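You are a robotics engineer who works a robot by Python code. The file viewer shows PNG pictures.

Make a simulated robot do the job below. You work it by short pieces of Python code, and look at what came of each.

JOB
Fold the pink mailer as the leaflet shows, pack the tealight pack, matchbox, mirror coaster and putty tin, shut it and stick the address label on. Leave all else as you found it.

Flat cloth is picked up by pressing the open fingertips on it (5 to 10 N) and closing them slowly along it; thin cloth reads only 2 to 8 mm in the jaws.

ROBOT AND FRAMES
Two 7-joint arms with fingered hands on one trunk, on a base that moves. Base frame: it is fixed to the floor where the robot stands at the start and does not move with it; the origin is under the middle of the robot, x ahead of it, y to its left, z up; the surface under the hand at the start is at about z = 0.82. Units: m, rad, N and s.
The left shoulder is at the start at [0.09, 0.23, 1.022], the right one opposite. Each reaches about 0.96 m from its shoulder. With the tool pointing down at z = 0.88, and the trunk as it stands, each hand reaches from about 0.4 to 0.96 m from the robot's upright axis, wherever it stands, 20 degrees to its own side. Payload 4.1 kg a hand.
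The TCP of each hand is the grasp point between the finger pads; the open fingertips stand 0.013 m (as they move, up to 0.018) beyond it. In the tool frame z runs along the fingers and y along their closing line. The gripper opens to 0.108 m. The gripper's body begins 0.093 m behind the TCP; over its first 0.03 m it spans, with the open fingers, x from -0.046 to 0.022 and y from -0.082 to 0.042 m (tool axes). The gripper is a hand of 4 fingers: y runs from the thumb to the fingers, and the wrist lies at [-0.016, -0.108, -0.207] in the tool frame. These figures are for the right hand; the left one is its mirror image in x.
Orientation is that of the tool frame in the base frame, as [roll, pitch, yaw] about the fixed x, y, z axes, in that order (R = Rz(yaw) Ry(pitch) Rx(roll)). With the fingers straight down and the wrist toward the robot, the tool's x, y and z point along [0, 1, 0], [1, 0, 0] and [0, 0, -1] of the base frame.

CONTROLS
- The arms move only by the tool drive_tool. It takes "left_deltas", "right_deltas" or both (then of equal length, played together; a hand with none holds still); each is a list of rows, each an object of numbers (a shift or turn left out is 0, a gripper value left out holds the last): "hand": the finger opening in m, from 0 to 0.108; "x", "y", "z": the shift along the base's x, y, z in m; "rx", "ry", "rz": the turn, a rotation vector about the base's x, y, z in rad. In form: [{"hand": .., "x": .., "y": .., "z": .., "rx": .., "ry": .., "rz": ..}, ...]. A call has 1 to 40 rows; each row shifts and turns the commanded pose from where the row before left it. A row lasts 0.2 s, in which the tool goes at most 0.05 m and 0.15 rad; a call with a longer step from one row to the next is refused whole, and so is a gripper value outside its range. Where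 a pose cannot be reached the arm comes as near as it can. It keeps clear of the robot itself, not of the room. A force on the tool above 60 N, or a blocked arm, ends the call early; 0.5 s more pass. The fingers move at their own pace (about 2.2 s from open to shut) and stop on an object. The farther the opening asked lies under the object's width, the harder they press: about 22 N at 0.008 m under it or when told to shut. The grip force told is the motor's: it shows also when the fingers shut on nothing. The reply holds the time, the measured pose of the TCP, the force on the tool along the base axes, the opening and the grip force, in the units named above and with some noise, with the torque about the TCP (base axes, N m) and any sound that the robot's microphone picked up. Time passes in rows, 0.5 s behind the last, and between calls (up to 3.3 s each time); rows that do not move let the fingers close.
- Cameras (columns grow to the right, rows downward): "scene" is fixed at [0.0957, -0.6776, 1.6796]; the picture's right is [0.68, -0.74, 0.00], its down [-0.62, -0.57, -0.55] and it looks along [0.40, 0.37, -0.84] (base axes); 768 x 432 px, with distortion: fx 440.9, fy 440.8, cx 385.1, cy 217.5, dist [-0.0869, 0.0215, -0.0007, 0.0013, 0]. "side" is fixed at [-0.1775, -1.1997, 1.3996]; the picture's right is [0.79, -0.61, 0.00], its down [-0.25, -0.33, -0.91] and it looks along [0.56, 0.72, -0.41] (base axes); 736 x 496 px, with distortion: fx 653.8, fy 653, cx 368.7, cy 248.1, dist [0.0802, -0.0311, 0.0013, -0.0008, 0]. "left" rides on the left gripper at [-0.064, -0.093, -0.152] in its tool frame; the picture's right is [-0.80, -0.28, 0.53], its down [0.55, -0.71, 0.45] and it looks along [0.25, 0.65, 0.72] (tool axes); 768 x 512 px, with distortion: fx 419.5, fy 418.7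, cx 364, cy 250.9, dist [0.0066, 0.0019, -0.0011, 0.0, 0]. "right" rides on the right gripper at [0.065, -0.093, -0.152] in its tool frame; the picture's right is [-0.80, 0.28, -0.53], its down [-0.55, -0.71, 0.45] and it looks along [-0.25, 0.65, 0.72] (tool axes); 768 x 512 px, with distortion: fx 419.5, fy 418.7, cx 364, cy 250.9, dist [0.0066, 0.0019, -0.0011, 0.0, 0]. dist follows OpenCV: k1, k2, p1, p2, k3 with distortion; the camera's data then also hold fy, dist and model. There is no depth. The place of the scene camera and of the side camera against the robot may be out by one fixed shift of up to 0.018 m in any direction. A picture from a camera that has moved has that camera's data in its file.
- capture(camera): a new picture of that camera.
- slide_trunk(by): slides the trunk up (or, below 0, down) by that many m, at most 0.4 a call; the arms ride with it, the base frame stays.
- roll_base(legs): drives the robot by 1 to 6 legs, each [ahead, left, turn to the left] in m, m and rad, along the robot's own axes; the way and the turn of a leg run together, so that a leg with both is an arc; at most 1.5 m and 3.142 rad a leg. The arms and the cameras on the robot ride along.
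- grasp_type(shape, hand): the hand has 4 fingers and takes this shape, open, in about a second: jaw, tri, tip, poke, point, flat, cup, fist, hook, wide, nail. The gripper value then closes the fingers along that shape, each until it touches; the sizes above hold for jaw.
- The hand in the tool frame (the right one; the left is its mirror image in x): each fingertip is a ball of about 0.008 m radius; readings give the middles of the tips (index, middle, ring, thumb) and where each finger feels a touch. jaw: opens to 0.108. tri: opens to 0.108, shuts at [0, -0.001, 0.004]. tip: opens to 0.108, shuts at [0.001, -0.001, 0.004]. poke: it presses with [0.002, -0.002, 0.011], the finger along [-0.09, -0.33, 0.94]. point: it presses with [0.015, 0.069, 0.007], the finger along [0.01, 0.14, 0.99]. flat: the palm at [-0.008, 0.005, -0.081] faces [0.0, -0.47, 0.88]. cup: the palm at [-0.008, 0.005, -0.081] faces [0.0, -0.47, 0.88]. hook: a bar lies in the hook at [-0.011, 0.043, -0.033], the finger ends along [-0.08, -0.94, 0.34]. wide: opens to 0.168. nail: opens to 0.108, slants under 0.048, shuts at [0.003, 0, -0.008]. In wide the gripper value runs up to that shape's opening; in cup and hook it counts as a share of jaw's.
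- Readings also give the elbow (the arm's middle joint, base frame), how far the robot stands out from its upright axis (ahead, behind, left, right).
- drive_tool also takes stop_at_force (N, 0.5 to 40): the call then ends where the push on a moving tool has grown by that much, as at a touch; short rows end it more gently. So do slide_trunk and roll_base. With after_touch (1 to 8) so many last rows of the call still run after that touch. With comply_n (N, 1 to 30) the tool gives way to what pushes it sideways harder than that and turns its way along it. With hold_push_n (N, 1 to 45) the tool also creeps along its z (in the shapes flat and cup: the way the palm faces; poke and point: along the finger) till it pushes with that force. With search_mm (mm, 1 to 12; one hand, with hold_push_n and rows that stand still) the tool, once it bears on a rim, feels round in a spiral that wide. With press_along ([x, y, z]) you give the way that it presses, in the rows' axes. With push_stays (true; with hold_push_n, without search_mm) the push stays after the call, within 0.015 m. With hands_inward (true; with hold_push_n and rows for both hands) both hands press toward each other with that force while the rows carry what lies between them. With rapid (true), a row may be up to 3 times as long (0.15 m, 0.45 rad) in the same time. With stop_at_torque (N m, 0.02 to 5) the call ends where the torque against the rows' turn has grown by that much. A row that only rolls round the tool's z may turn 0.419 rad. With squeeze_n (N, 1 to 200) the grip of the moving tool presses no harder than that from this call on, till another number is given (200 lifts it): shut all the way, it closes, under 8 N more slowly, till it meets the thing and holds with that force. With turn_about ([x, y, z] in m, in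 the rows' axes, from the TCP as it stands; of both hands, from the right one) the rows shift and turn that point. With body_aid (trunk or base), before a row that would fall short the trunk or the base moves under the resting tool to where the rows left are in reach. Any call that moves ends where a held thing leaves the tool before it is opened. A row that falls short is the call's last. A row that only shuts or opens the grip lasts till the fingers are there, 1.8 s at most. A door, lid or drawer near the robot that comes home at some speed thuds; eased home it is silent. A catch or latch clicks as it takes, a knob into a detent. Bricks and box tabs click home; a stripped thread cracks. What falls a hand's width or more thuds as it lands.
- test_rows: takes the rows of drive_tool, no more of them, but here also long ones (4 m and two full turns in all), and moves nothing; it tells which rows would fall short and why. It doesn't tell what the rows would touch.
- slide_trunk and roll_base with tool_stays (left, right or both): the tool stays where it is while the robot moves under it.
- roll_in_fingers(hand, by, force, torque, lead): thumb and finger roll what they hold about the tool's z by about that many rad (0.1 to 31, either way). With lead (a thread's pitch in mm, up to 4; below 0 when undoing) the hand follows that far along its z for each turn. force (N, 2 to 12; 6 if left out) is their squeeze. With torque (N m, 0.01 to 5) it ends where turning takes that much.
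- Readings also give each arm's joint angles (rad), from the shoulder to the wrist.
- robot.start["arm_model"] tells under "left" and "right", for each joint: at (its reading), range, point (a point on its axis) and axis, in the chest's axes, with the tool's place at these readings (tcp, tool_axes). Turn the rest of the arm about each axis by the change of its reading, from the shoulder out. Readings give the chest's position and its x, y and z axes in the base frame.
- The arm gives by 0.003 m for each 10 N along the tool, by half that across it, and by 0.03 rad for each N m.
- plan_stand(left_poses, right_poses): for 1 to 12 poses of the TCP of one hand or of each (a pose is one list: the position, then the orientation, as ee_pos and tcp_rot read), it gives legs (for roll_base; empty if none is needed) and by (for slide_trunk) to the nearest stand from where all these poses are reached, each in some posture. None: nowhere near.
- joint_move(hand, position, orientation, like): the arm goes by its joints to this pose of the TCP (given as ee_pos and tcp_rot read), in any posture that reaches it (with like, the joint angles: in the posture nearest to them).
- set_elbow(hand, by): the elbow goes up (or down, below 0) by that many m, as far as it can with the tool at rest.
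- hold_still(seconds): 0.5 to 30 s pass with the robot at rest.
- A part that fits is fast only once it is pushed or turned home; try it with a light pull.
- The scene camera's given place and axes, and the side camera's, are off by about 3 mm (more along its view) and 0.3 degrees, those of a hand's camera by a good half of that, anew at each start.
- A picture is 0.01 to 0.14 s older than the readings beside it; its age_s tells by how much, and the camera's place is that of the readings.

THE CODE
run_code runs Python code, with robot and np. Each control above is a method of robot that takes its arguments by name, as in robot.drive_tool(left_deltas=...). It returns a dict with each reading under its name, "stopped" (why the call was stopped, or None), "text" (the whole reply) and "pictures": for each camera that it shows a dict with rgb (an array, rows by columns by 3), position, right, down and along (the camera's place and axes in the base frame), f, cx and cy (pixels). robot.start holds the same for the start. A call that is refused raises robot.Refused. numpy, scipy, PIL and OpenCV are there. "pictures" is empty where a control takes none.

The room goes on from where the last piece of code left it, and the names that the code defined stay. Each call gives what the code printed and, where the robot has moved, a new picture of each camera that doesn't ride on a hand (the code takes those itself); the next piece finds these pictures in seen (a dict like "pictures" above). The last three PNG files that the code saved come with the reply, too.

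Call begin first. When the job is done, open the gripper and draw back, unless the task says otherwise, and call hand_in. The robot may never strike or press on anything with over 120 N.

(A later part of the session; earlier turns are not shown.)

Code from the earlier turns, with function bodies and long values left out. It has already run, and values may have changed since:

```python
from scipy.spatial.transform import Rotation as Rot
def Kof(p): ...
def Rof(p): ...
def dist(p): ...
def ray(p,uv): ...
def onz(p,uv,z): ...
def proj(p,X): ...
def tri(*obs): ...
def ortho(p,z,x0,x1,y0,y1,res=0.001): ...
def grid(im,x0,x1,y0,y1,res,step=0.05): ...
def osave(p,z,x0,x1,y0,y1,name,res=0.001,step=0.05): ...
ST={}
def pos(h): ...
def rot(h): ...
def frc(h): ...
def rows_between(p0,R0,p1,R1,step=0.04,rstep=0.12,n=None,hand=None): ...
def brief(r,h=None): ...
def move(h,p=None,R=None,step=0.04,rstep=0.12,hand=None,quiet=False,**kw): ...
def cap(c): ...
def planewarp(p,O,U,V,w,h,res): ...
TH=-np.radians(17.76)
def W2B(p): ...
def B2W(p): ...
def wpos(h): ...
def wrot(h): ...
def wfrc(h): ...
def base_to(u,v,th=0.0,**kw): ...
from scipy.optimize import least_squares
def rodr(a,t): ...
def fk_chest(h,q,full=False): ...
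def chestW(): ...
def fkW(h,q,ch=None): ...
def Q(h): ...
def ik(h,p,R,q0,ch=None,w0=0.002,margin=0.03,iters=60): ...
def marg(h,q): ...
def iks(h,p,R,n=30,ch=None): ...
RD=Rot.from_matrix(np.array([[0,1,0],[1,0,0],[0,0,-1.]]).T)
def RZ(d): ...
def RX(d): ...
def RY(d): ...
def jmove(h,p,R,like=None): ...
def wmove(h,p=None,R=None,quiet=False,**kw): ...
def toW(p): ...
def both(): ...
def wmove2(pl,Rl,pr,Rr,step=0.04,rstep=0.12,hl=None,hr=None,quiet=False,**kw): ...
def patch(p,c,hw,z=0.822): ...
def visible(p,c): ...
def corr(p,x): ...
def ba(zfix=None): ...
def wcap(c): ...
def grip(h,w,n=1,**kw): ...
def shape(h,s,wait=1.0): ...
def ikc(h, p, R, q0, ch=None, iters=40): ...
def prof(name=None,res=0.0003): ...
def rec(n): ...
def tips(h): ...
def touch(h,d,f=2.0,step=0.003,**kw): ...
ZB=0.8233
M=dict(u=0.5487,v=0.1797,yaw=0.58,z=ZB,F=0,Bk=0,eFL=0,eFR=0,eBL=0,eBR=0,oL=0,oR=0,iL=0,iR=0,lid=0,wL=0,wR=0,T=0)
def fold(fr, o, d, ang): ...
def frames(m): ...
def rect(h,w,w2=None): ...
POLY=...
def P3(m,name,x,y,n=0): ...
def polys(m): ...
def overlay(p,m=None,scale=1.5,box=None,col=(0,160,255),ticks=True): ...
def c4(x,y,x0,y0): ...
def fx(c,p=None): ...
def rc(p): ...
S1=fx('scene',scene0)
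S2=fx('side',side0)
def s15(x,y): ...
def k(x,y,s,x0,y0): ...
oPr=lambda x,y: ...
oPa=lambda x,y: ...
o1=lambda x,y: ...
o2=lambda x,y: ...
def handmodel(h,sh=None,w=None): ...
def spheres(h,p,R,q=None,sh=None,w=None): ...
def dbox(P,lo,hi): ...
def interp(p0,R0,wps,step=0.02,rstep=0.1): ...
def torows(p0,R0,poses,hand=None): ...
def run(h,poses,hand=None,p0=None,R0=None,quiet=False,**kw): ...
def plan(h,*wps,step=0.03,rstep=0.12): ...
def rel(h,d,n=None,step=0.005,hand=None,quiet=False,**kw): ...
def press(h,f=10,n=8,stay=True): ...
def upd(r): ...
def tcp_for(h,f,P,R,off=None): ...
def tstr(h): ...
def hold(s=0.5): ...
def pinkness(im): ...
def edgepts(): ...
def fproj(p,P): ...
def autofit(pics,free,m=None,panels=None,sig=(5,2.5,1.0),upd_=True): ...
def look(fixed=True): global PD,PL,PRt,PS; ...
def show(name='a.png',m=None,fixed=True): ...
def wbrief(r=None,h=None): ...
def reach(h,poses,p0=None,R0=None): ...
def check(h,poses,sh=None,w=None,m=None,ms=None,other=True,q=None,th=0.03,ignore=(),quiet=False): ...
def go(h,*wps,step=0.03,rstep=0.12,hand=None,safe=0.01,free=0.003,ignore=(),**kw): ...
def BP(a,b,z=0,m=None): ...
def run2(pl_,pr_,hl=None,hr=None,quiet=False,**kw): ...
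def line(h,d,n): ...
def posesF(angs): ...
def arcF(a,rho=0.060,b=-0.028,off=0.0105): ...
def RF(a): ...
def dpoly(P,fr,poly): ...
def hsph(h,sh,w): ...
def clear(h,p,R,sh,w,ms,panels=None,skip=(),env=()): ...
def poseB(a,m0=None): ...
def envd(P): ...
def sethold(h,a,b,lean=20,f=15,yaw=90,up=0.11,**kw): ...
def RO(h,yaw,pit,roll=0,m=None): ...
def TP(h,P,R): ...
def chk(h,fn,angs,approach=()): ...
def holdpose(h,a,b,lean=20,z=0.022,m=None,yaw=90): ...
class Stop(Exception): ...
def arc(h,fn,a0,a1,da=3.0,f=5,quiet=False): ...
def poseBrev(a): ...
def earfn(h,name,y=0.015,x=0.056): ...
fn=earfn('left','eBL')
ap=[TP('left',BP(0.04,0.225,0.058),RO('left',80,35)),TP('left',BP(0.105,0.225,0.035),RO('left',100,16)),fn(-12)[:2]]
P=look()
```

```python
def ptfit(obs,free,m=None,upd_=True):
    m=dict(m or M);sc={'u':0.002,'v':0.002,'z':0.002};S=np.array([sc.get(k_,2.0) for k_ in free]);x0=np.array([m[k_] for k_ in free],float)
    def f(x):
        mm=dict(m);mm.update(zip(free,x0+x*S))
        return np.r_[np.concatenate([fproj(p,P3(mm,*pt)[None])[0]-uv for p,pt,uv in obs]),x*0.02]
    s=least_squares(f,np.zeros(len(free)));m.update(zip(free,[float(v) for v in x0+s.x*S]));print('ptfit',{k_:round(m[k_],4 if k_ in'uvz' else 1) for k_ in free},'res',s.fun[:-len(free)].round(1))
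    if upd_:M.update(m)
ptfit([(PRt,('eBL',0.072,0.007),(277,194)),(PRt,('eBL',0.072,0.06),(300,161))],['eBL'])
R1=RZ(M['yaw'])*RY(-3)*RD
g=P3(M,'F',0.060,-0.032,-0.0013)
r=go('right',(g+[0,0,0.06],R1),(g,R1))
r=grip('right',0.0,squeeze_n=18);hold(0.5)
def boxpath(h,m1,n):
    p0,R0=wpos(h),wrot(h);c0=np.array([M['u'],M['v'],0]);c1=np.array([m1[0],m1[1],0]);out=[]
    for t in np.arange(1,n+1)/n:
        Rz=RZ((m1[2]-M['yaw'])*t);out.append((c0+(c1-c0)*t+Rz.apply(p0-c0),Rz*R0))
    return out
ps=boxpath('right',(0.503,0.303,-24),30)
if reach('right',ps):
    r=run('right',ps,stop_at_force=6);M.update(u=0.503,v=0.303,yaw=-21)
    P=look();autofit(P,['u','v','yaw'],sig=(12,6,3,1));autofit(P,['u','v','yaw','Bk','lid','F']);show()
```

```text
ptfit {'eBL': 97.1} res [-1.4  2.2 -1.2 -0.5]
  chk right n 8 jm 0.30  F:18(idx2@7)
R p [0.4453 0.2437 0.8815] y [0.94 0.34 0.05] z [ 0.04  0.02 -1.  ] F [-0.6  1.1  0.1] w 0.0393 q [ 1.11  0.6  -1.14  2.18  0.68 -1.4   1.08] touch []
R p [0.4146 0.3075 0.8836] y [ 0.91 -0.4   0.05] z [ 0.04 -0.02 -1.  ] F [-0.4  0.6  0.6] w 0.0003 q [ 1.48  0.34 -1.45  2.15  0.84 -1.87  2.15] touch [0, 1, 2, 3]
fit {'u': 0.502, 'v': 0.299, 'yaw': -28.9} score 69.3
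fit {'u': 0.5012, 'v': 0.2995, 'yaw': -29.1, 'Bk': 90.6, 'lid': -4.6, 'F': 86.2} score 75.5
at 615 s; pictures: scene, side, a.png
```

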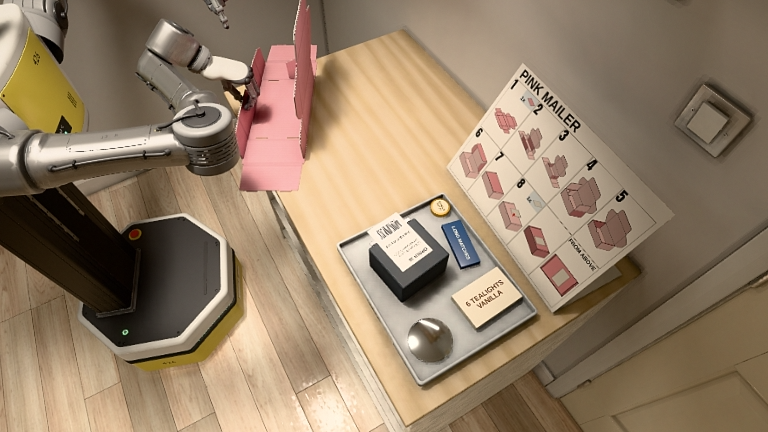

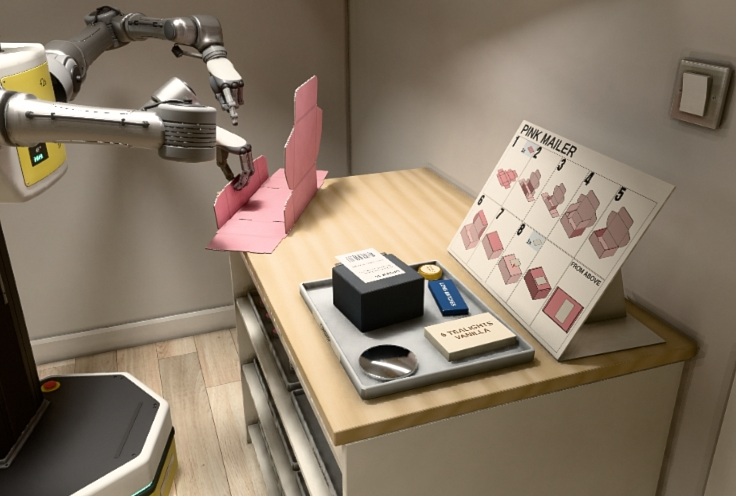

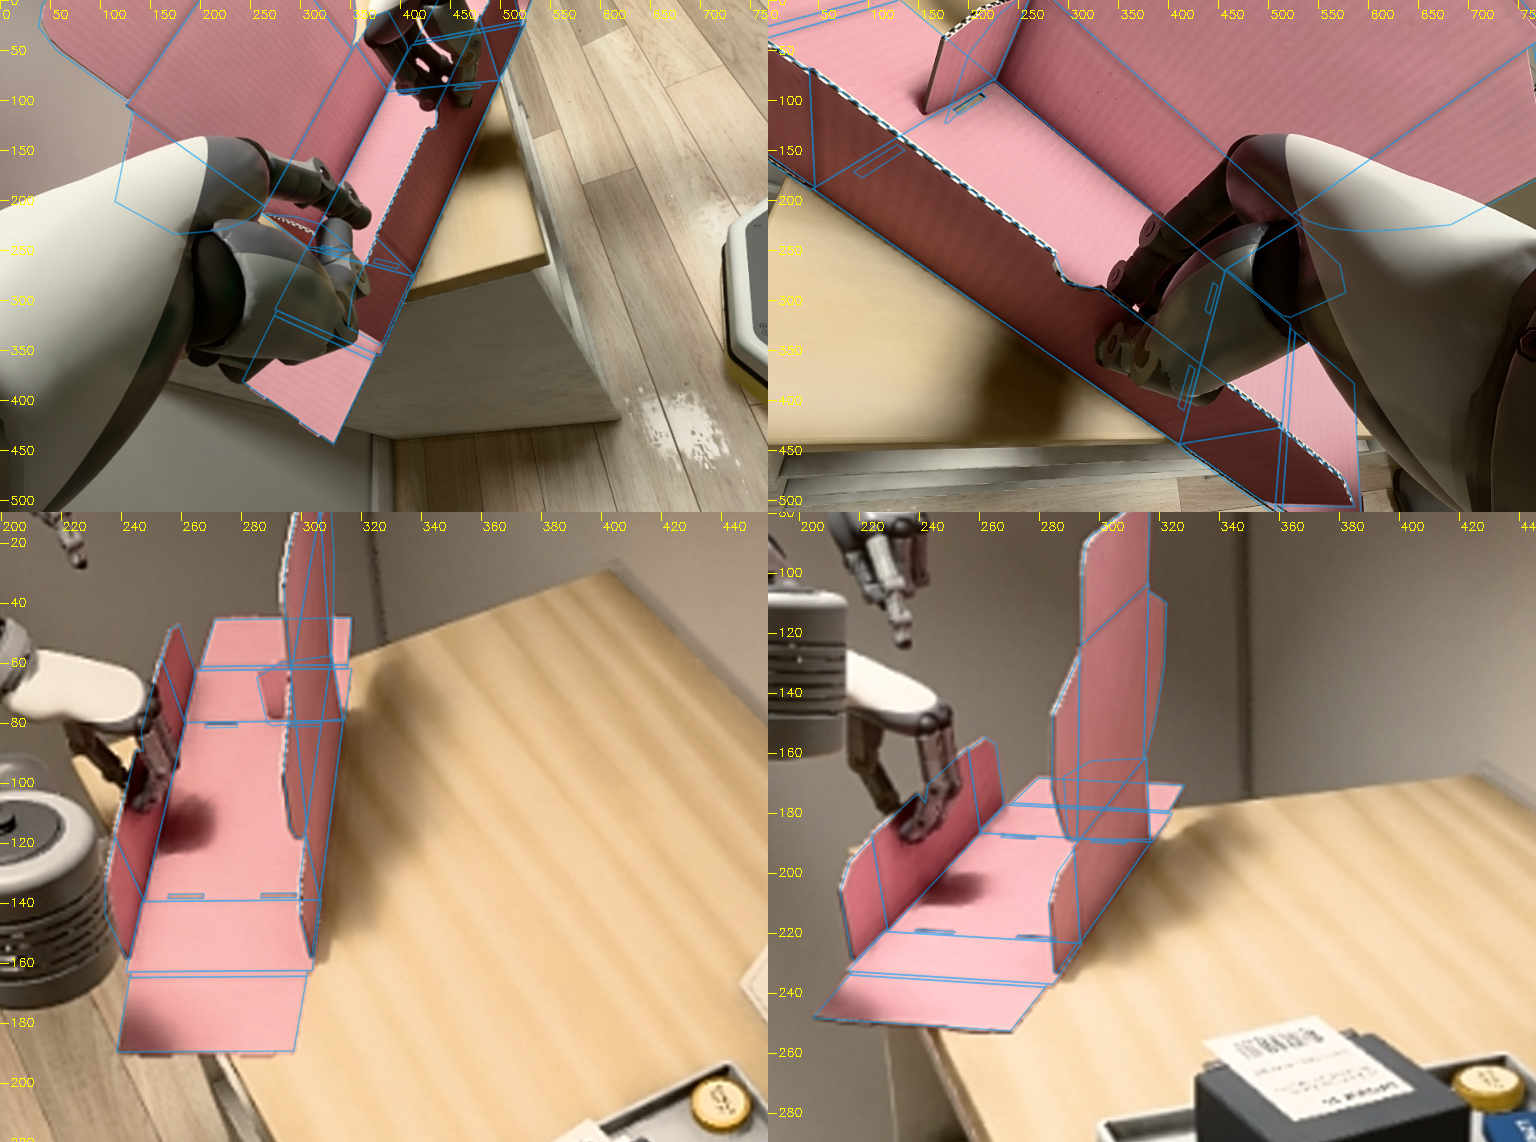

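```python
ptfit([(PRt,('eBL',0.072,0.007),(156,110)),(PRt,('eBL',0.072,0.06),(174,38))],['eBL'])
grip('right',0.04,squeeze_n=200);hold(0.5)
r=rel('right',[0,0,0.06],step=0.02,quiet=True)
r=go('right',([0.38,0.20,1.0],RZ(15)*RD),([0.38,0.05,1.02],RZ(45)*RD))
shape('right','tip',0);grip('right',0.108)
r=go('left',([0.50,0.48,1.05],RZ(-95)*RD))
def basesim(u,v,hd):
    x,y,h0=ST['robot x, y, heading'];c0=B2W([x,y,0]);h0-=TH;out={}
    for h in('left','right'):
        P,r,N=spheres(h,wpos(h),wrot(h),Q(h));best={}
        for t in np.linspace(0,1,8):
            c=c0+(np.array([u,v,0])-c0)*t;Pn=c+Rot.from_euler('z',(np.radians(hd)-h0)*t).apply(P-c0)
            D=envd(Pn);fr=frames(M);D['box']=np.min([dpoly(Pn,fr[k_],POLY[k_]) for k_ in POLY],0)
            for k_,d in D.items():
                j=np.argmin(d-r)
                if (d-r)[j]<best.get(k_,(9,))[0]:best[k_]=(float(round((d-r)[j],3)),N[j],float(round(t,2)))
        print(h,{k_:v_ for k_,v_ in best.items() if v_[0]<0.2})
def base_arc(u,v,hd,n=3,**kw):
    x,y,h0=ST['robot x, y, heading'];c0=np.array([x,y]);c1=W2B([u,v,0])[:2];dh=(TH+np.radians(hd)-h0)/n;legs=[]
    for i in range(n):
        h=h0+dh*(i+0.5);t=(c1-c0)/n;c,s=np.cos(h),np.sin(h)
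        legs.append([float(c*t[0]+s*t[1]),float(-s*t[0]+c*t[1]),float(dh)])
    r=upd(robot.roll_base(legs=legs,**kw));x,y,hd_=ST['robot x, y, heading']
    print('base',B2W([x,y,0]),np.degrees(hd_-TH),r['stopped']);return r
P=look();autofit(P,['u','v','yaw','Bk','lid','F'])
print(BP(-0.60,-0.02));basesim(*BP(-0.60,-0.02)[:2],M['yaw'])
```

```text
ptfit {'eBL': 86.4} res [ 0.7 -2.1  3.6 -3. ]
  chk right n 12 jm 0.09  
R p [0.3834 0.0515 1.0166] y [0.71 0.71 0.  ] z [ 0.  0. -1.] F [ 0.1 -0.1  0.1] w 0.0394 q [ 1.53  1.34 -1.24  2.25  1.74 -0.89  0.18] touch []
  chk left n 5 jm 0.22  
L p [0.4998 0.4795 1.0525] y [-0.08 -1.    0.  ] z [-0. -0. -1.] F [-0.4  0.1  0. ] w 0.1037 q [ 0.9   1.33 -0.31  2.02  2.04 -1.48 -0.4 ] touch []
fit {'u': 0.5006, 'v': 0.2989, 'yaw': -28.6, 'Bk': 92.9, 'lid': -6.2, 'F': 86.9} score 185.7
[-0.0355  0.569   0.8233]
left {'wall': (0.099, 'upper', 1.0), 'box': (0.129, 'ring1', 0.43)}
right {'table': (0.185, 'idxTIP', 1.0), 'box': (0.051, 'idxTIP', 0.14)}
at 623 s; pictures: scene, side
```

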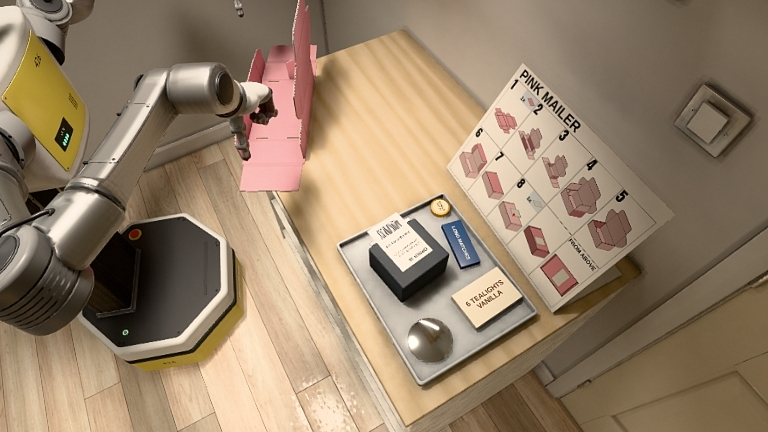

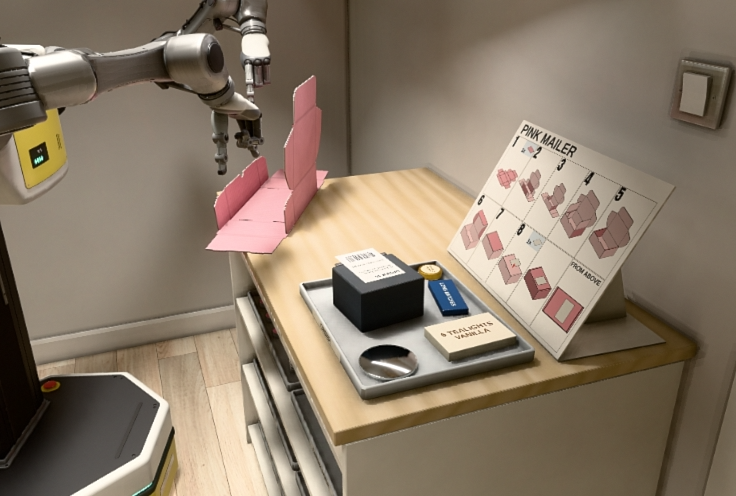

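```python
r=base_arc(*BP(-0.60,-0.02)[:2],M['yaw']);wbrief(r)
M['eBL']=85
r=sethold('right',0.004,-0.015,f=20,up=0.12)
P=look();autofit(P,['u','v','yaw','Bk','lid','F'])
fn=earfn('left','eFL')
ap=[TP('left',BP(-0.11,0.20,0.12),RO('left',70,10)),TP('left',BP(-0.11,0.175,0.02),RO('left',62,16)),fn(-12)[:2]]
chk('left',fn,np.arange(-12,126,9),ap);show()
```

```text
base [-0.0327  0.5682  0.    ] -29.394426539266746 None
L p [0.5776 0.5631 1.0512] y [-0.29 -0.96 -0.  ] z [-0.  0. -1.] F [0.3 0.7 0.1] w 0.1037 q [ 0.9   1.33 -0.31  2.01  2.04 -1.49 -0.39] touch []
R p [0.3744 0.1695 1.0159] y [0.84 0.54 0.  ] z [ 0.  0. -1.] F [ 0.5 -0.2 -0.7] w 0.1045 q [ 1.54  1.34 -1.24  2.25  1.73 -0.89  0.19] touch []
  chk right n 10 jm 0.25  base:13(thumbTIP@9) table:16(thumbTIP@9)
R p [0.4983 0.2837 0.8442] y [0.47 0.88 0.03] z [ 0.31 -0.14 -0.94] F [ 0.5 -0.6  0.7] w 0.1045 q [ 1.29  0.83 -1.43  2.05  1.05 -0.68 -0.04] touch []
R p [0.4958 0.2857 0.8291] y [0.47 0.88 0.02] z [ 0.32 -0.15 -0.94] F [-0.4 -0.1 20.4] w 0.1027 q [ 1.25  0.82 -1.43  2.04  0.99 -0.69 -0.03] touch [0, 3]
[[0.5253, 0.339, 0.8278], [0.4734, 0.2259, 0.8292]]
fit {'u': 0.5017, 'v': 0.2984, 'yaw': -28.5, 'Bk': 93.5, 'lid': -6.8, 'F': 86.7} score 109.2
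  chk left n 10 jm 0.15  wall:5(upper@7) eFL:12(idxTIP@9) oL:19(idxTIP@9)
  chk left n 16 jm 0.17  eFL:0(idxTIP@15) eBL:5(mid1@15) base:7(idxTIP@13) oL:7(idxTIP@3) table:10(idxTIP@8) wall:16(upper@0) other:42(idxTIP@15)
at 633 s; pictures: scene, side, a.png
```

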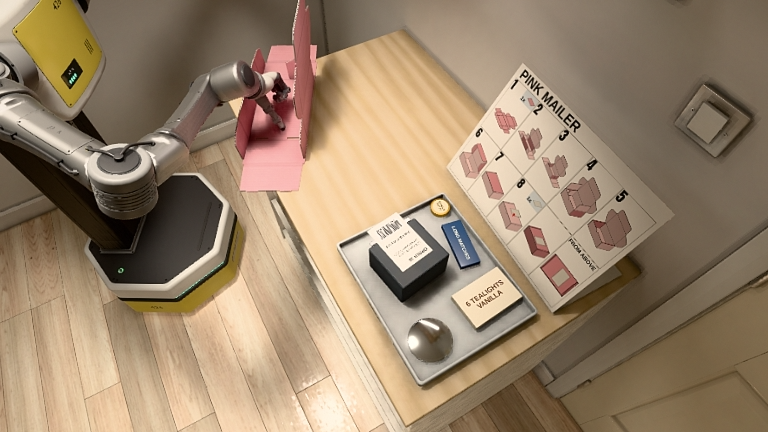

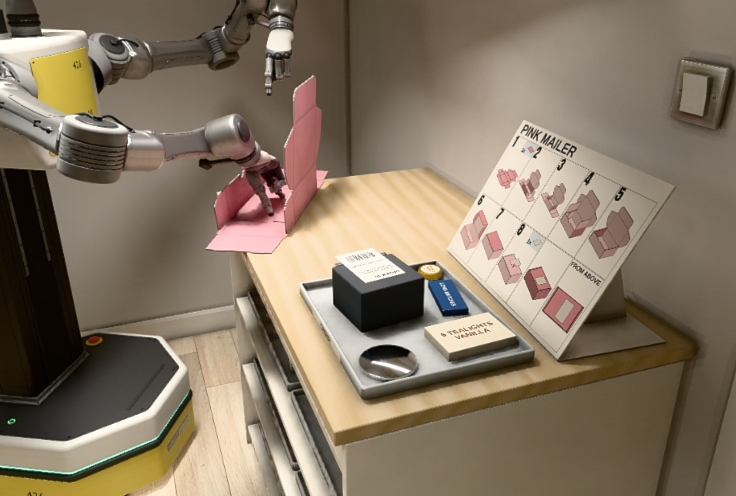

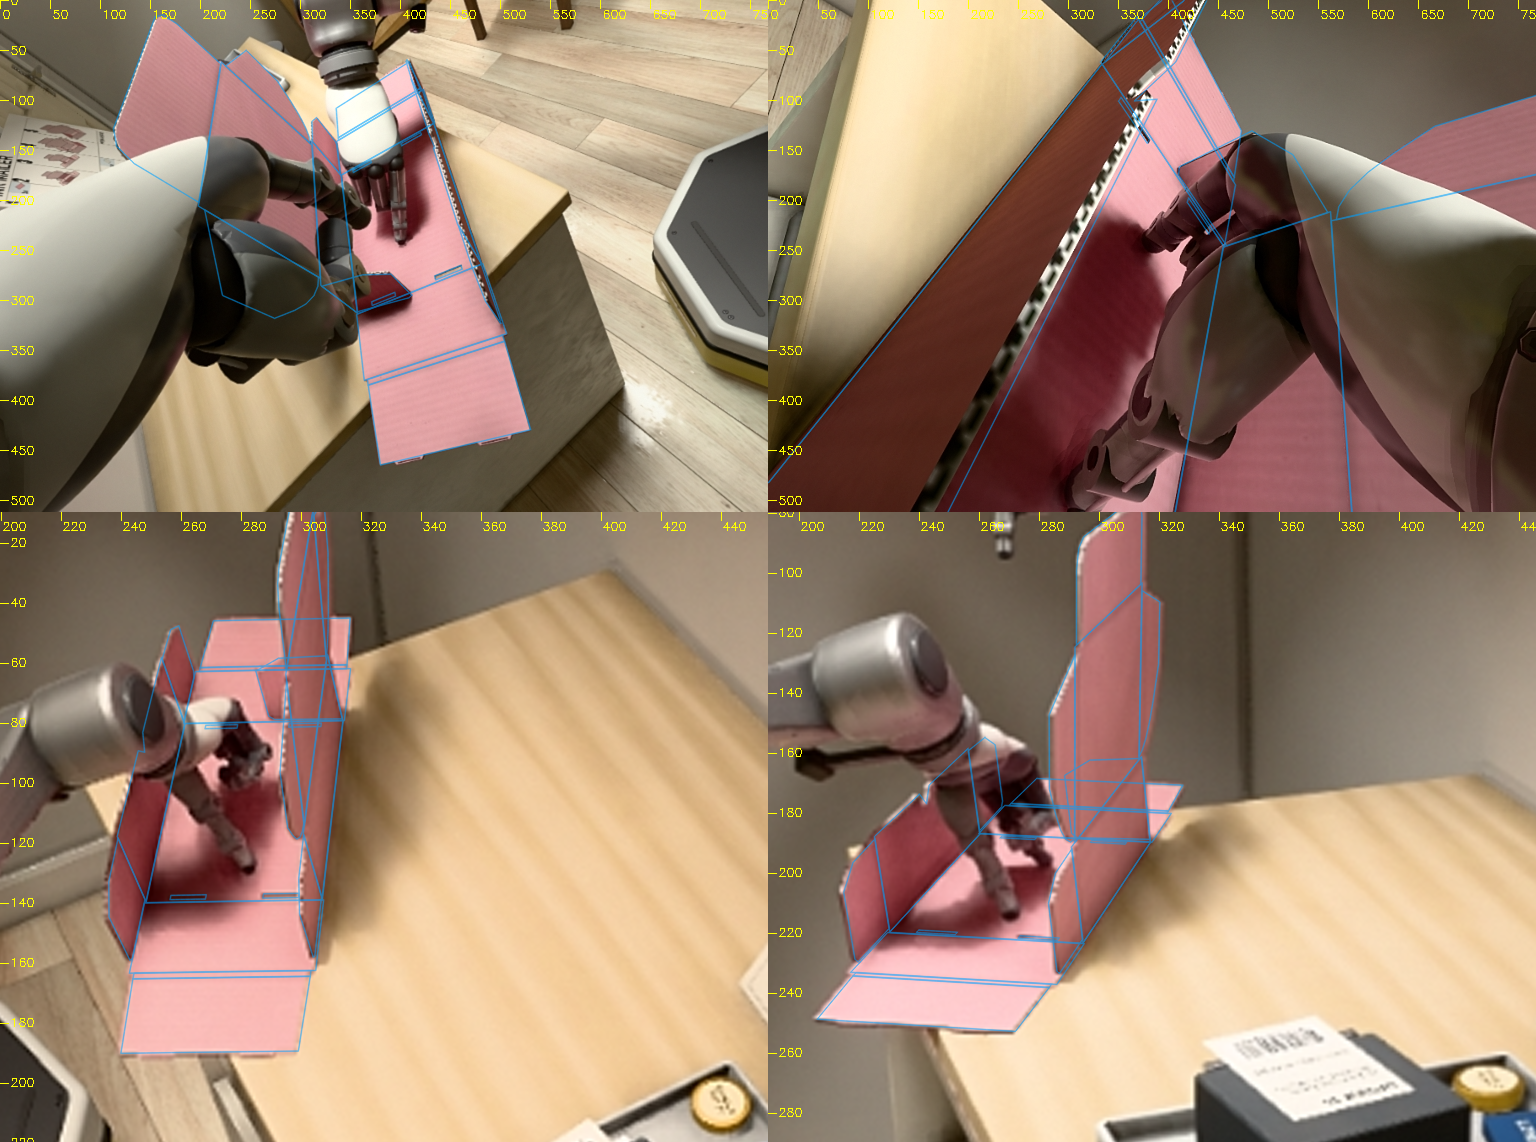

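```python
for uv in [(20,366),(120,347),(230,327)]: print('side floor',onz(S2,uv,0))
for uv in [(130,180),(240,134)]: print('scene floor',onz(S1,uv,0))
print(B2W(ST['left_elbow']),fkW('left',Q('left'))[2][3])
r=rel('right',wrot('right').apply([0,0,-0.012]),step=0.006,quiet=True)
r=base_arc(*BP(-0.62,-0.10)[:2],M['yaw']+3,n=1,tool_stays='both');wbrief(r)
grip('right',0.108)
r=sethold('right',0.004,-0.015,f=20,up=0.002)
chk('left',fn,np.arange(-12,126,9),ap)
```

```text
side floor [-0.3031  1.1346  0.    ]
side floor [0.0329 1.1374 0.    ]
side floor [0.4469 1.1351 0.    ]
scene floor [-0.1462  1.1121  0.    ]
scene floor [0.4336 1.1288 0.    ]
[0.4817 0.9421 1.1065] [0.4829 0.9417 1.1074]
base [-0.0907  0.5053  0.    ] -25.612905091403317 None
L p [0.578  0.5648 1.0508] y [-0.29 -0.96 -0.  ] z [ 0. -0. -1.] F [-0.   1.  -0.1] w 0.1037 q [ 0.93  1.25 -0.32  1.79  2.01 -1.62 -0.6 ] touch []
R p [0.4909 0.2872 0.8328] y [0.47 0.88 0.02] z [ 0.32 -0.14 -0.94] F [ 0.1 -0.3  3.1] w 0.0968 q [ 1.27  0.7  -1.41  1.94  0.95 -0.74  0.06] touch [3]
  chk right n 2 jm 0.59  base:13(thumbTIP@1) table:15(thumbTIP@1)
R p [0.4989 0.2847 0.8445] y [0.47 0.88 0.03] z [ 0.32 -0.14 -0.94] F [-0.2 -0.5 -0.6] w 0.1004 q [ 1.31  0.71 -1.39  1.94  1.02 -0.74  0.04] touch []
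R p [0.4981 0.2852 0.83  ] y [0.47 0.88 0.03] z [ 0.33 -0.14 -0.93] F [-0.2  2.2 20. ] w 0.1009 q [ 1.28  0.7  -1.4   1.92  0.98 -0.73  0.03] touch [0, 3]
[[0.5276, 0.3384, 0.8282], [0.4758, 0.2253, 0.8307]]
  chk left n 10 jm 0.36  eFL:12(idxTIP@9) oL:19(idxTIP@9) wall:52(upper@8)
  chk left n 16 jm 0.38  eFL:0(idxTIP@15) eBL:5(mid1@15) base:7(idxTIP@13) oL:7(idxTIP@3) table:10(idxTIP@8) other:43(idxTIP@15)
at 643 s; pictures: scene, side
```

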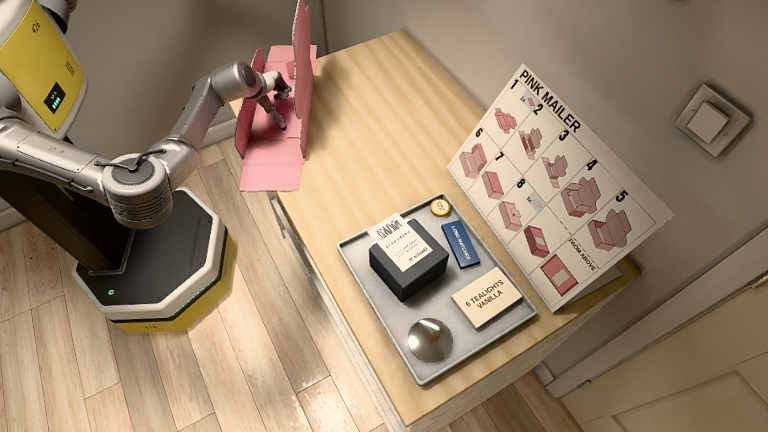

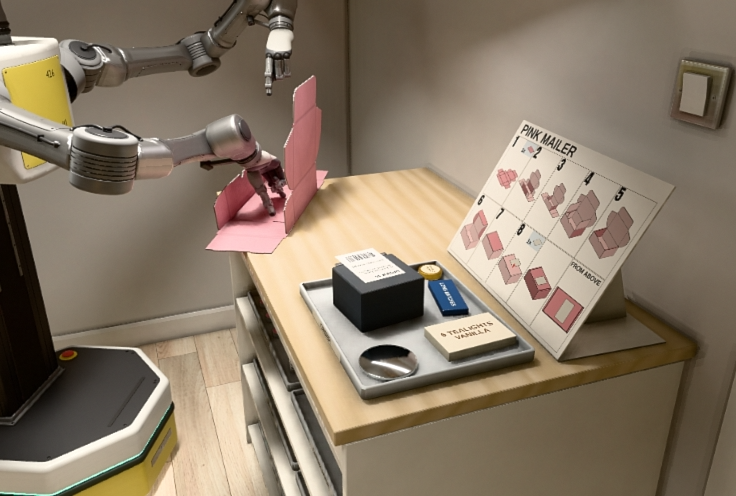

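```python
def earfn(h,name,y=0.015,x=0.056):
    back=name[1]=='B';m0=dict(M)
    def fn(e):
        m=dict(m0);m[name]=e;m['Bk']=min(m['Bk'],91)
        yaw=np.interp(e,[0,60,120],[100,92,86] if back else [62,70,74])
        R=RO(h,yaw,16)
        P=P3(m,name,x,y,-0.011);P[2]=ZB+y
        return (*TP(h,P,R),dict(m,**{name:max(e,m0[name])}))
    return fn
fn=earfn('left','eFL')
ap=[TP('left',BP(-0.11,0.20,0.12),RO('left',70,10)),TP('left',BP(-0.11,0.175,0.02),RO('left',62,16)),fn(-12)[:2]]
if chk('left',fn,np.arange(-12,126,9),ap):
    r=go('left',*ap);print(B2W(ST['left_elbow']))
    r=arc('left',fn,-12,35,da=4,f=3.5)
    r=arc('left',fn,35,80,da=4,f=3.5)
    r=arc('left',fn,80,121,da=4,f=3.5)
    r=arc('left',fn,121,62,da=4,f=None)
    M['eFL']=88
    r=go('left',TP('left',BP(-0.03,0.19,0.04),RO('left',80,16)),TP('left',BP(0.0,0.20,0.13),RO('left',90,0)))
    P=look();autofit(P,['u','v','yaw','Bk','lid','F']);show()
```

```text
chk left n 10 jm 0.36  eFL:12(idxTIP@9) oL:19(idxTIP@9) wall:52(upper@8)
  chk left n 16 jm 0.38  eFL:0(idxTIP@15) base:7(idxTIP@13) oL:7(idxTIP@3) table:10(idxTIP@8) other:43(idxTIP@15)
  chk left n 10 jm 0.36  eFL:12(idxTIP@9) oL:19(idxTIP@9) wall:52(upper@8)
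L p [0.5079 0.5602 0.8195] y [-0.01 -0.96  0.27] z [-0.01 -0.27 -0.96] F [ 0.2 -0.   0.2] w 0.1037 q [ 0.19  1.23 -0.22  2.14  1.74 -0.91 -0.59] touch []
[0.3005 0.9808 0.977 ]
35 [0.5399 0.4723 0.84  ] F [-0.2  1.2  0.3] other [-1.8  0.6 21.1] [0.4992 0.2857 0.8316] [[-0.0108, 0.0754, 0.0055], None, None, None]  []
80 [0.5453 0.4289 0.8404] F [ 0.7  0.8 -0.3] other [-2.   0.1 19.6] [0.4992 0.2857 0.8316] [[-0.0197, 0.0744, 0.0048], None, None, None]  []
121 [0.5276 0.3978 0.8379] F [1.2 0.8 0.2] other [-0.5  0.6 20.7] [0.4991 0.2856 0.8316] [[-0.0195, 0.0707, 0.0073], None, None, None]  []
62 [0.5445 0.4483 0.8394] F [-0.4 -0.2  0.6] other [-1.2  0.1 20.2] [0.4992 0.2856 0.8317] None  []
  chk left n 6 jm 0.32  oL:20(idxTIP@0) table:25(idxTIP@0) iL:27(thumb2@0) sL:29(idxTIP@0)
L p [0.643  0.5254 0.9553] y [-0.48 -0.88  0.  ] z [ 0. -0. -1.] F [-0.3 -0.1  0.5] w 0.1036 q [ 1.01  1.03 -0.47  1.46  1.89 -1.7  -0.97] touch []
fit {'u': 0.5005, 'v': 0.2984, 'yaw': -28.7, 'Bk': 92.9, 'lid': -6.7, 'F': 86.7} score 122.4
at 665 s; pictures: scene, side, a.png
```

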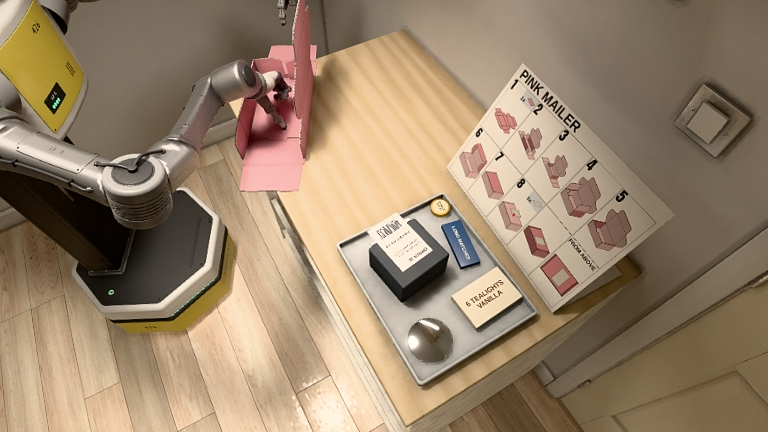

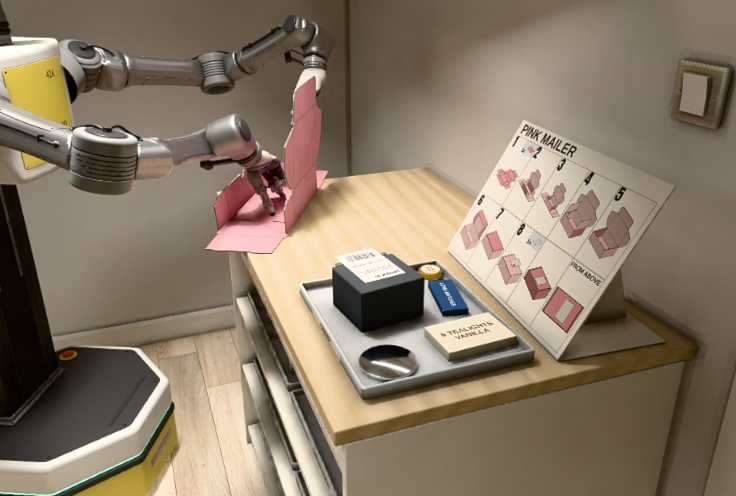

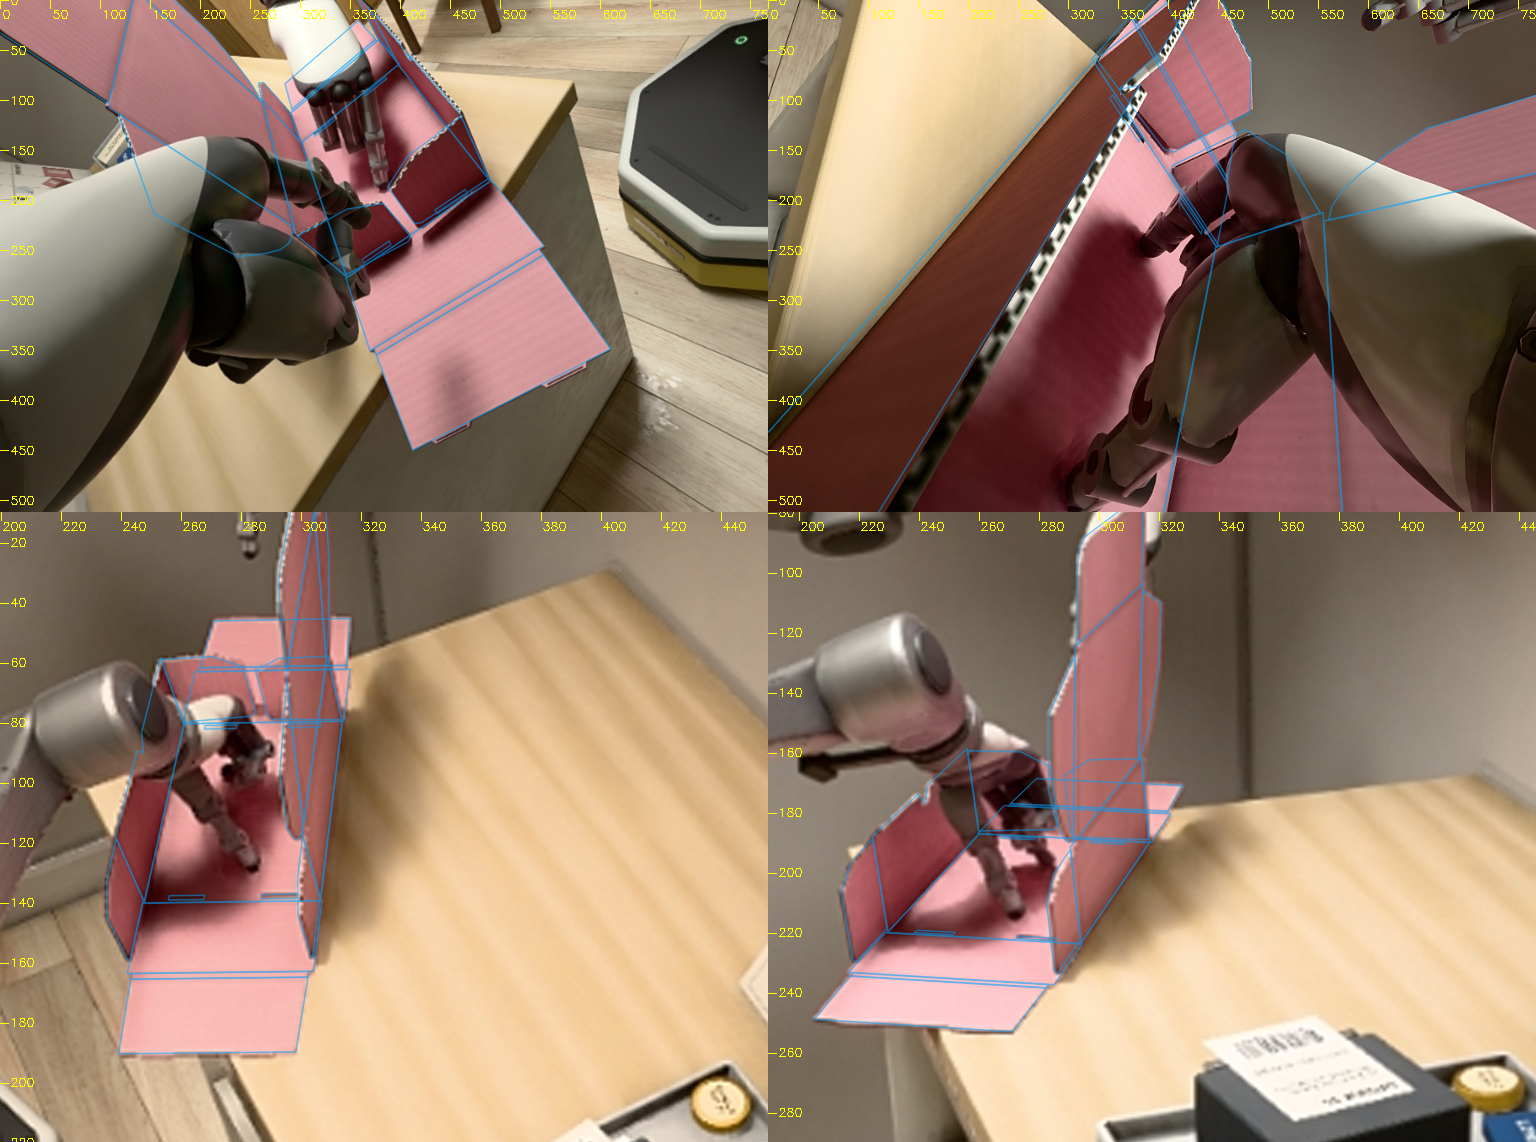

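```python
def unhold(h,up=0.115):
    rel(h,wrot(h).apply([0,0,-0.03]),step=0.01,quiet=True)
    return go(h,(wpos(h)+wrot(h).apply([0,0,-(up-0.03)]),None))
unhold('right')
r=go('right',(BP(-0.06,-0.25,0.16),RO('right',80,0)))
shape('right','point',0);shape('left','tip',0);grip('left',0.108);hold(0.5)
r=go('left',(BP(-0.04,0.16,0.14),RO('left',90,0,-15)))
r=sethold('left',0.004,0.015,f=20,up=0.12)
P=look();autofit(P,['u','v','yaw','Bk','lid','F']);print(ST['right_fingertips'])
fn=earfn('right','eBR')
ap=[TP('right',BP(0.03,-0.235,0.06),RO('right',90,16)),TP('right',BP(0.105,-0.225,0.035),RO('right',100,16)),fn(-12)[:2]]
chk('right',fn,np.arange(-12,126,9),ap);show()
```

```text
chk right n 3 jm 0.41  
R p [0.4616 0.3006 0.9283] y [0.47 0.88 0.03] z [ 0.32 -0.13 -0.94] F [ 0.4 -0.6 -0.1] w 0.1059 q [ 1.42  0.8  -1.31  2.12  1.1  -0.86  0.13] touch []
  chk right n 9 jm 0.32  
R p [0.3275 0.1054 0.9835] y [ 0.63  0.78 -0.  ] z [-0.  0. -1.] F [0.2 0.3 0. ] w 0.1059 q [ 1.39  1.35 -1.13  2.15  1.96 -0.96 -0.28] touch []
  chk left n 5 jm 0.38  
L p [0.5433 0.4553 0.961 ] y [-0.48 -0.88 -0.  ] z [ 0.23 -0.12 -0.97] F [-0.4 -0.4  0.3] w 0.1059 q [ 0.83  1.08 -0.41  2.05  1.71 -1.38 -0.69] touch []
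  chk left n 9 jm 0.35  base:13(thumbTIP@8) table:16(thumbTIP@8)
L p [0.5082 0.3121 0.8447] y [-0.49 -0.87  0.03] z [ 0.29 -0.19 -0.94] F [ 0.1  0.4 -0.7] w 0.1059 q [ 0.82  0.77 -0.71  2.02  1.25 -1.17 -0.6 ] touch []
L p [0.51   0.3108 0.8301] y [-0.49 -0.87  0.02] z [ 0.3  -0.19 -0.93] F [-1.5  0.  20.9] w 0.1045 q [ 0.8   0.76 -0.73  2.    1.22 -1.15 -0.62] touch [0, 3]
[[0.4803, 0.2569, 0.8289], [0.5479, 0.3622, 0.8311]]
fit {'u': 0.5028, 'v': 0.2993, 'yaw': -28.8, 'Bk': 95.7, 'lid': -10.1, 'F': 85.0} score 105.1
[[0.015, 0.0676, -0.0003], [-0.0109, -0.0086, -0.0616], [-0.0268, -0.0102, -0.0683], [0.0102, 0.0346, -0.0289]]
  chk right n 13 jm 0.45  table:10(idxTIP@12) eBR:13(idxTIP@12) oR:18(idxTIP@12) sR:28(idxTIP@11) iR:30(idxTIP@11) disp:40(wrist@9)
  chk right n 16 jm 0.62  eBR:0(idxTIP@15) base:7(idxTIP@13) oR:7(idxTIP@3) table:10(idxTIP@0) wR:10(ring0@15) other:39(idxTIP@15) disp:55(wrist@0)
at 684 s; pictures: scene, side, a.png
```

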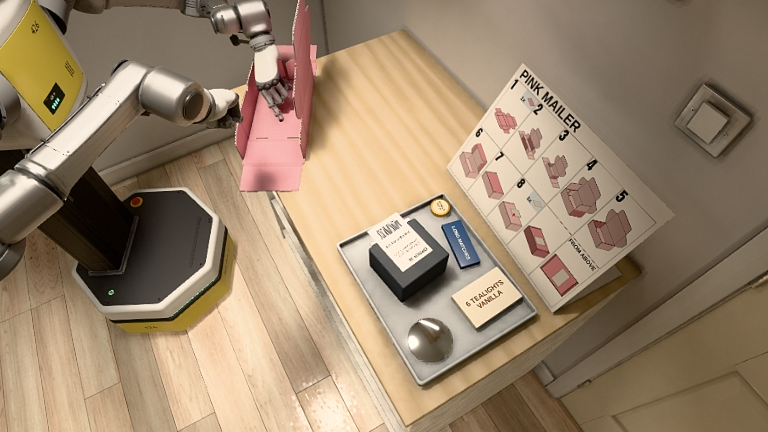

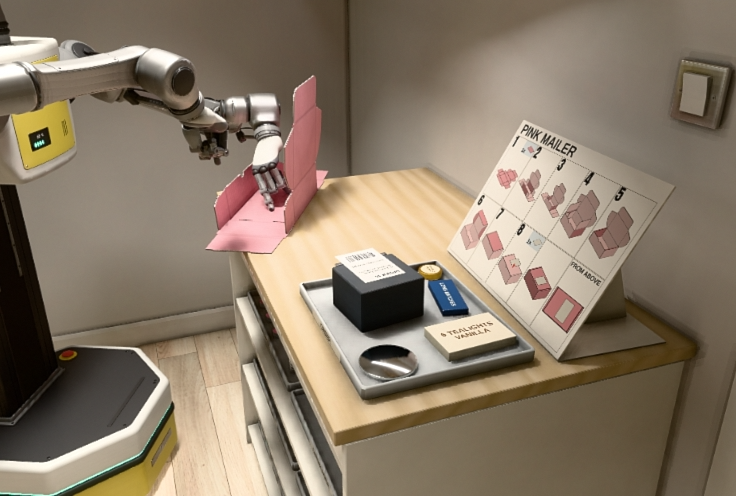

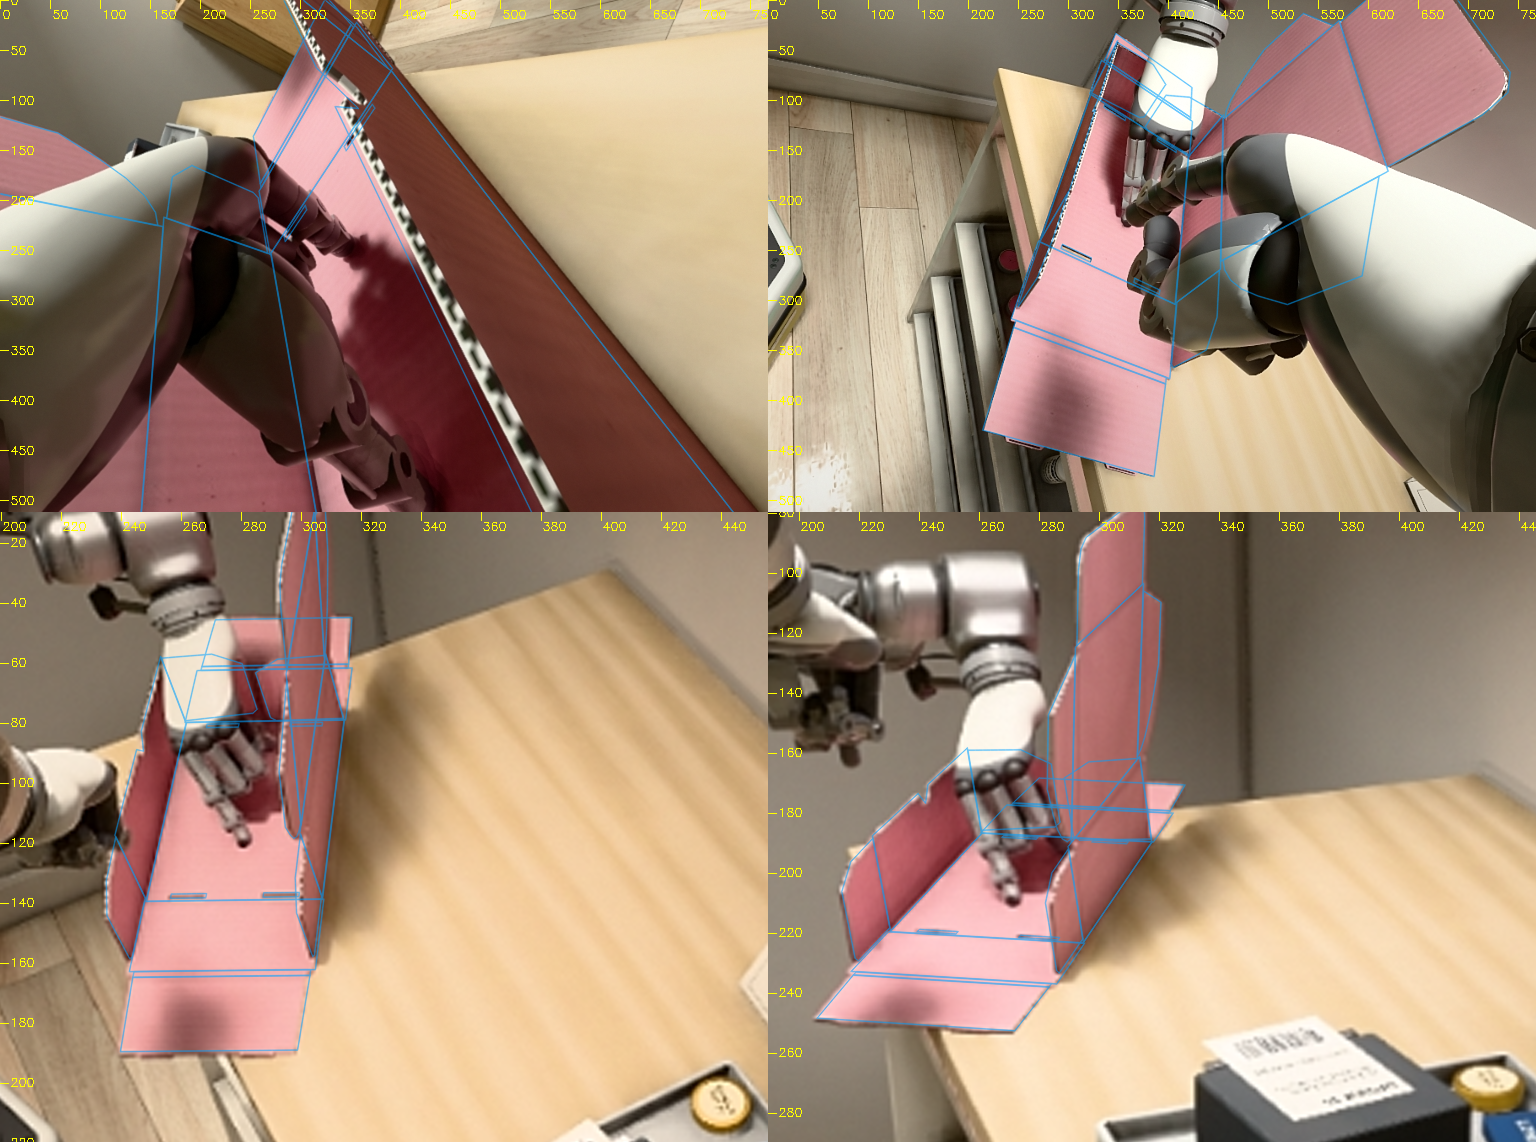

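```python
autofit([PRt,PS,PD],['u','v','yaw','Bk','lid','F'])
fn=earfn('right','eBR')
ap=[TP('right',BP(0.03,-0.215,0.06),RO('right',90,12)),TP('right',BP(0.105,-0.215,0.04),RO('right',98,12)),fn(-12)[:2]]
r=go('right',*ap)
r=arc('right',fn,-12,35,da=4,f=3.5)
r=arc('right',fn,35,80,da=4,f=3.5)
r=arc('right',fn,80,119,da=4,f=3.5)
r=arc('right',fn,119,62,da=4,f=None)
M['eBR']=90
fn=earfn('right','eFR')
ap=[TP('right',BP(0.0,-0.215,0.035),RO('right',85,14)),TP('right',BP(-0.11,-0.215,0.035),RO('right',62,16)),fn(-12)[:2]]
if chk('right',fn,np.arange(-12,126,9),ap):
    r=go('right',*ap)
    r=arc('right',fn,-12,35,da=4,f=3.5)
    r=arc('right',fn,35,80,da=4,f=3.5)
    r=arc('right',fn,80,121,da=4,f=3.5)
    r=arc('right',fn,121,62,da=4,f=None)
    M['eFR']=88
    r=go('right',TP('right',BP(-0.03,-0.19,0.04),RO('right',80,16)),TP('right',BP(0.0,-0.20,0.13),RO('right',90,0)))
    P=look();autofit([PRt,PS,PD],['u','v','yaw','Bk','lid','F']);show()
```

```text
fit {'u': 0.5027, 'v': 0.2996, 'yaw': -28.7, 'Bk': 94.3, 'lid': -8.4, 'F': 84.9} score 96.2
  chk right n 11 jm 0.45  table:10(idxTIP@10) eBR:13(idxTIP@10) oR:18(idxTIP@10) disp:55(wrist@10)
R p [0.5049 0.0383 0.8183] y [0.31 0.91 0.27] z [ 0.08  0.26 -0.96] F [-1.3 -0.3  0. ] w 0.1038 q [ 1.21  0.67 -0.95  0.87  2.18 -1.38 -1.4 ] touch []
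35 [0.467  0.127  0.8414] F [ 0.1 -1.3 -0.6] other [ 0.2 -0.2 19.8] [0.5091 0.3107 0.8316] [[0.0202, 0.0739, 0.0061], None, None, None]  []
80 [0.458  0.1674 0.8394] F [-0.4 -0.2 -0.1] other [-1.1  0.5 20.5] [0.5092 0.3108 0.8317] [[0.0217, 0.0741, 0.0063], None, None, None]  []
119 [0.4749 0.2031 0.8407] F [-0.6 -0.4 -0.1] other [-0.1 -0.8 20.4] [0.509  0.3107 0.8318] [[0.0107, 0.0759, 0.0045], None, None, None]  []
62 [0.4605 0.1527 0.8372] F [-0.6 -0.7  0.2] other [-1.1 -0.7 21. ] [0.5091 0.3107 0.8319] None  []
  chk right n 10 jm 0.08  eFR:12(idxTIP@9) oR:12(idxTIP@0) table:15(idxTIP@0) sR:20(idxTIP@1) iR:21(thumb2@0)
  chk right n 16 jm 0.12  eFR:0(idxTIP@15) base:7(idxTIP@13) oR:7(idxTIP@3) table:10(idxTIP@7) other:42(idxTIP@15)
  chk right n 10 jm 0.08  eFR:12(idxTIP@9) oR:12(idxTIP@0) table:15(idxTIP@0) sR:20(idxTIP@1) iR:21(thumb2@0)
R p [0.287  0.1495 0.822 ] y [0.8  0.53 0.27] z [ 0.22  0.15 -0.96] F [ 0.2  0.4 -0.6] w 0.1039 q [ 0.75  1.35 -1.17  2.41  0.76 -0.46  0.5 ] touch []
35 [0.3718 0.1756 0.8371] F [-1.2 -0.2 -0.1] other [ 0.5 -0.  19.8] [0.5091 0.3109 0.8305] [[0.0107, 0.0737, 0.0064], None, None, None]  []
80 [0.417  0.1909 0.8402] F [-0.5 -1.1 -0.9] other [-0.4 -0.8 19.4] [0.5095 0.3111 0.8306] [[0.0154, 0.0736, 0.0063], None, None, None]  []
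121 [0.4355 0.2263 0.8391] F [-0.3 -0.6  0.2] other [ 0.  -1.1 20.2] [0.5094 0.3113 0.8305] [[0.02, 0.0737, 0.0063], None, None, None]  []
62 [0.3999 0.1806 0.8389] F [-0.1  0.8  0.1] other [ 1.3 -0.5 20. ] [0.5093 0.3111 0.8308] None  []
  chk right n 6 jm 0.44  oR:19(idxTIP@0) table:22(idxTIP@0) iR:27(thumb2@0) sR:29(idxTIP@0)
R p [0.3866 0.0565 0.9522] y [0.48 0.88 0.  ] z [-0.  0. -1.] F [-0.9 -0.6  0.3] w 0.0 q [ 1.4   1.18 -1.18  1.77  2.12 -1.1  -0.72] touch []
fit {'u': 0.5004, 'v': 0.3009, 'yaw': -28.8, 'Bk': 94.8, 'lid': -9.3, 'F': 87.6} score 97.3
at 722 s; pictures: scene, side, a.png
```

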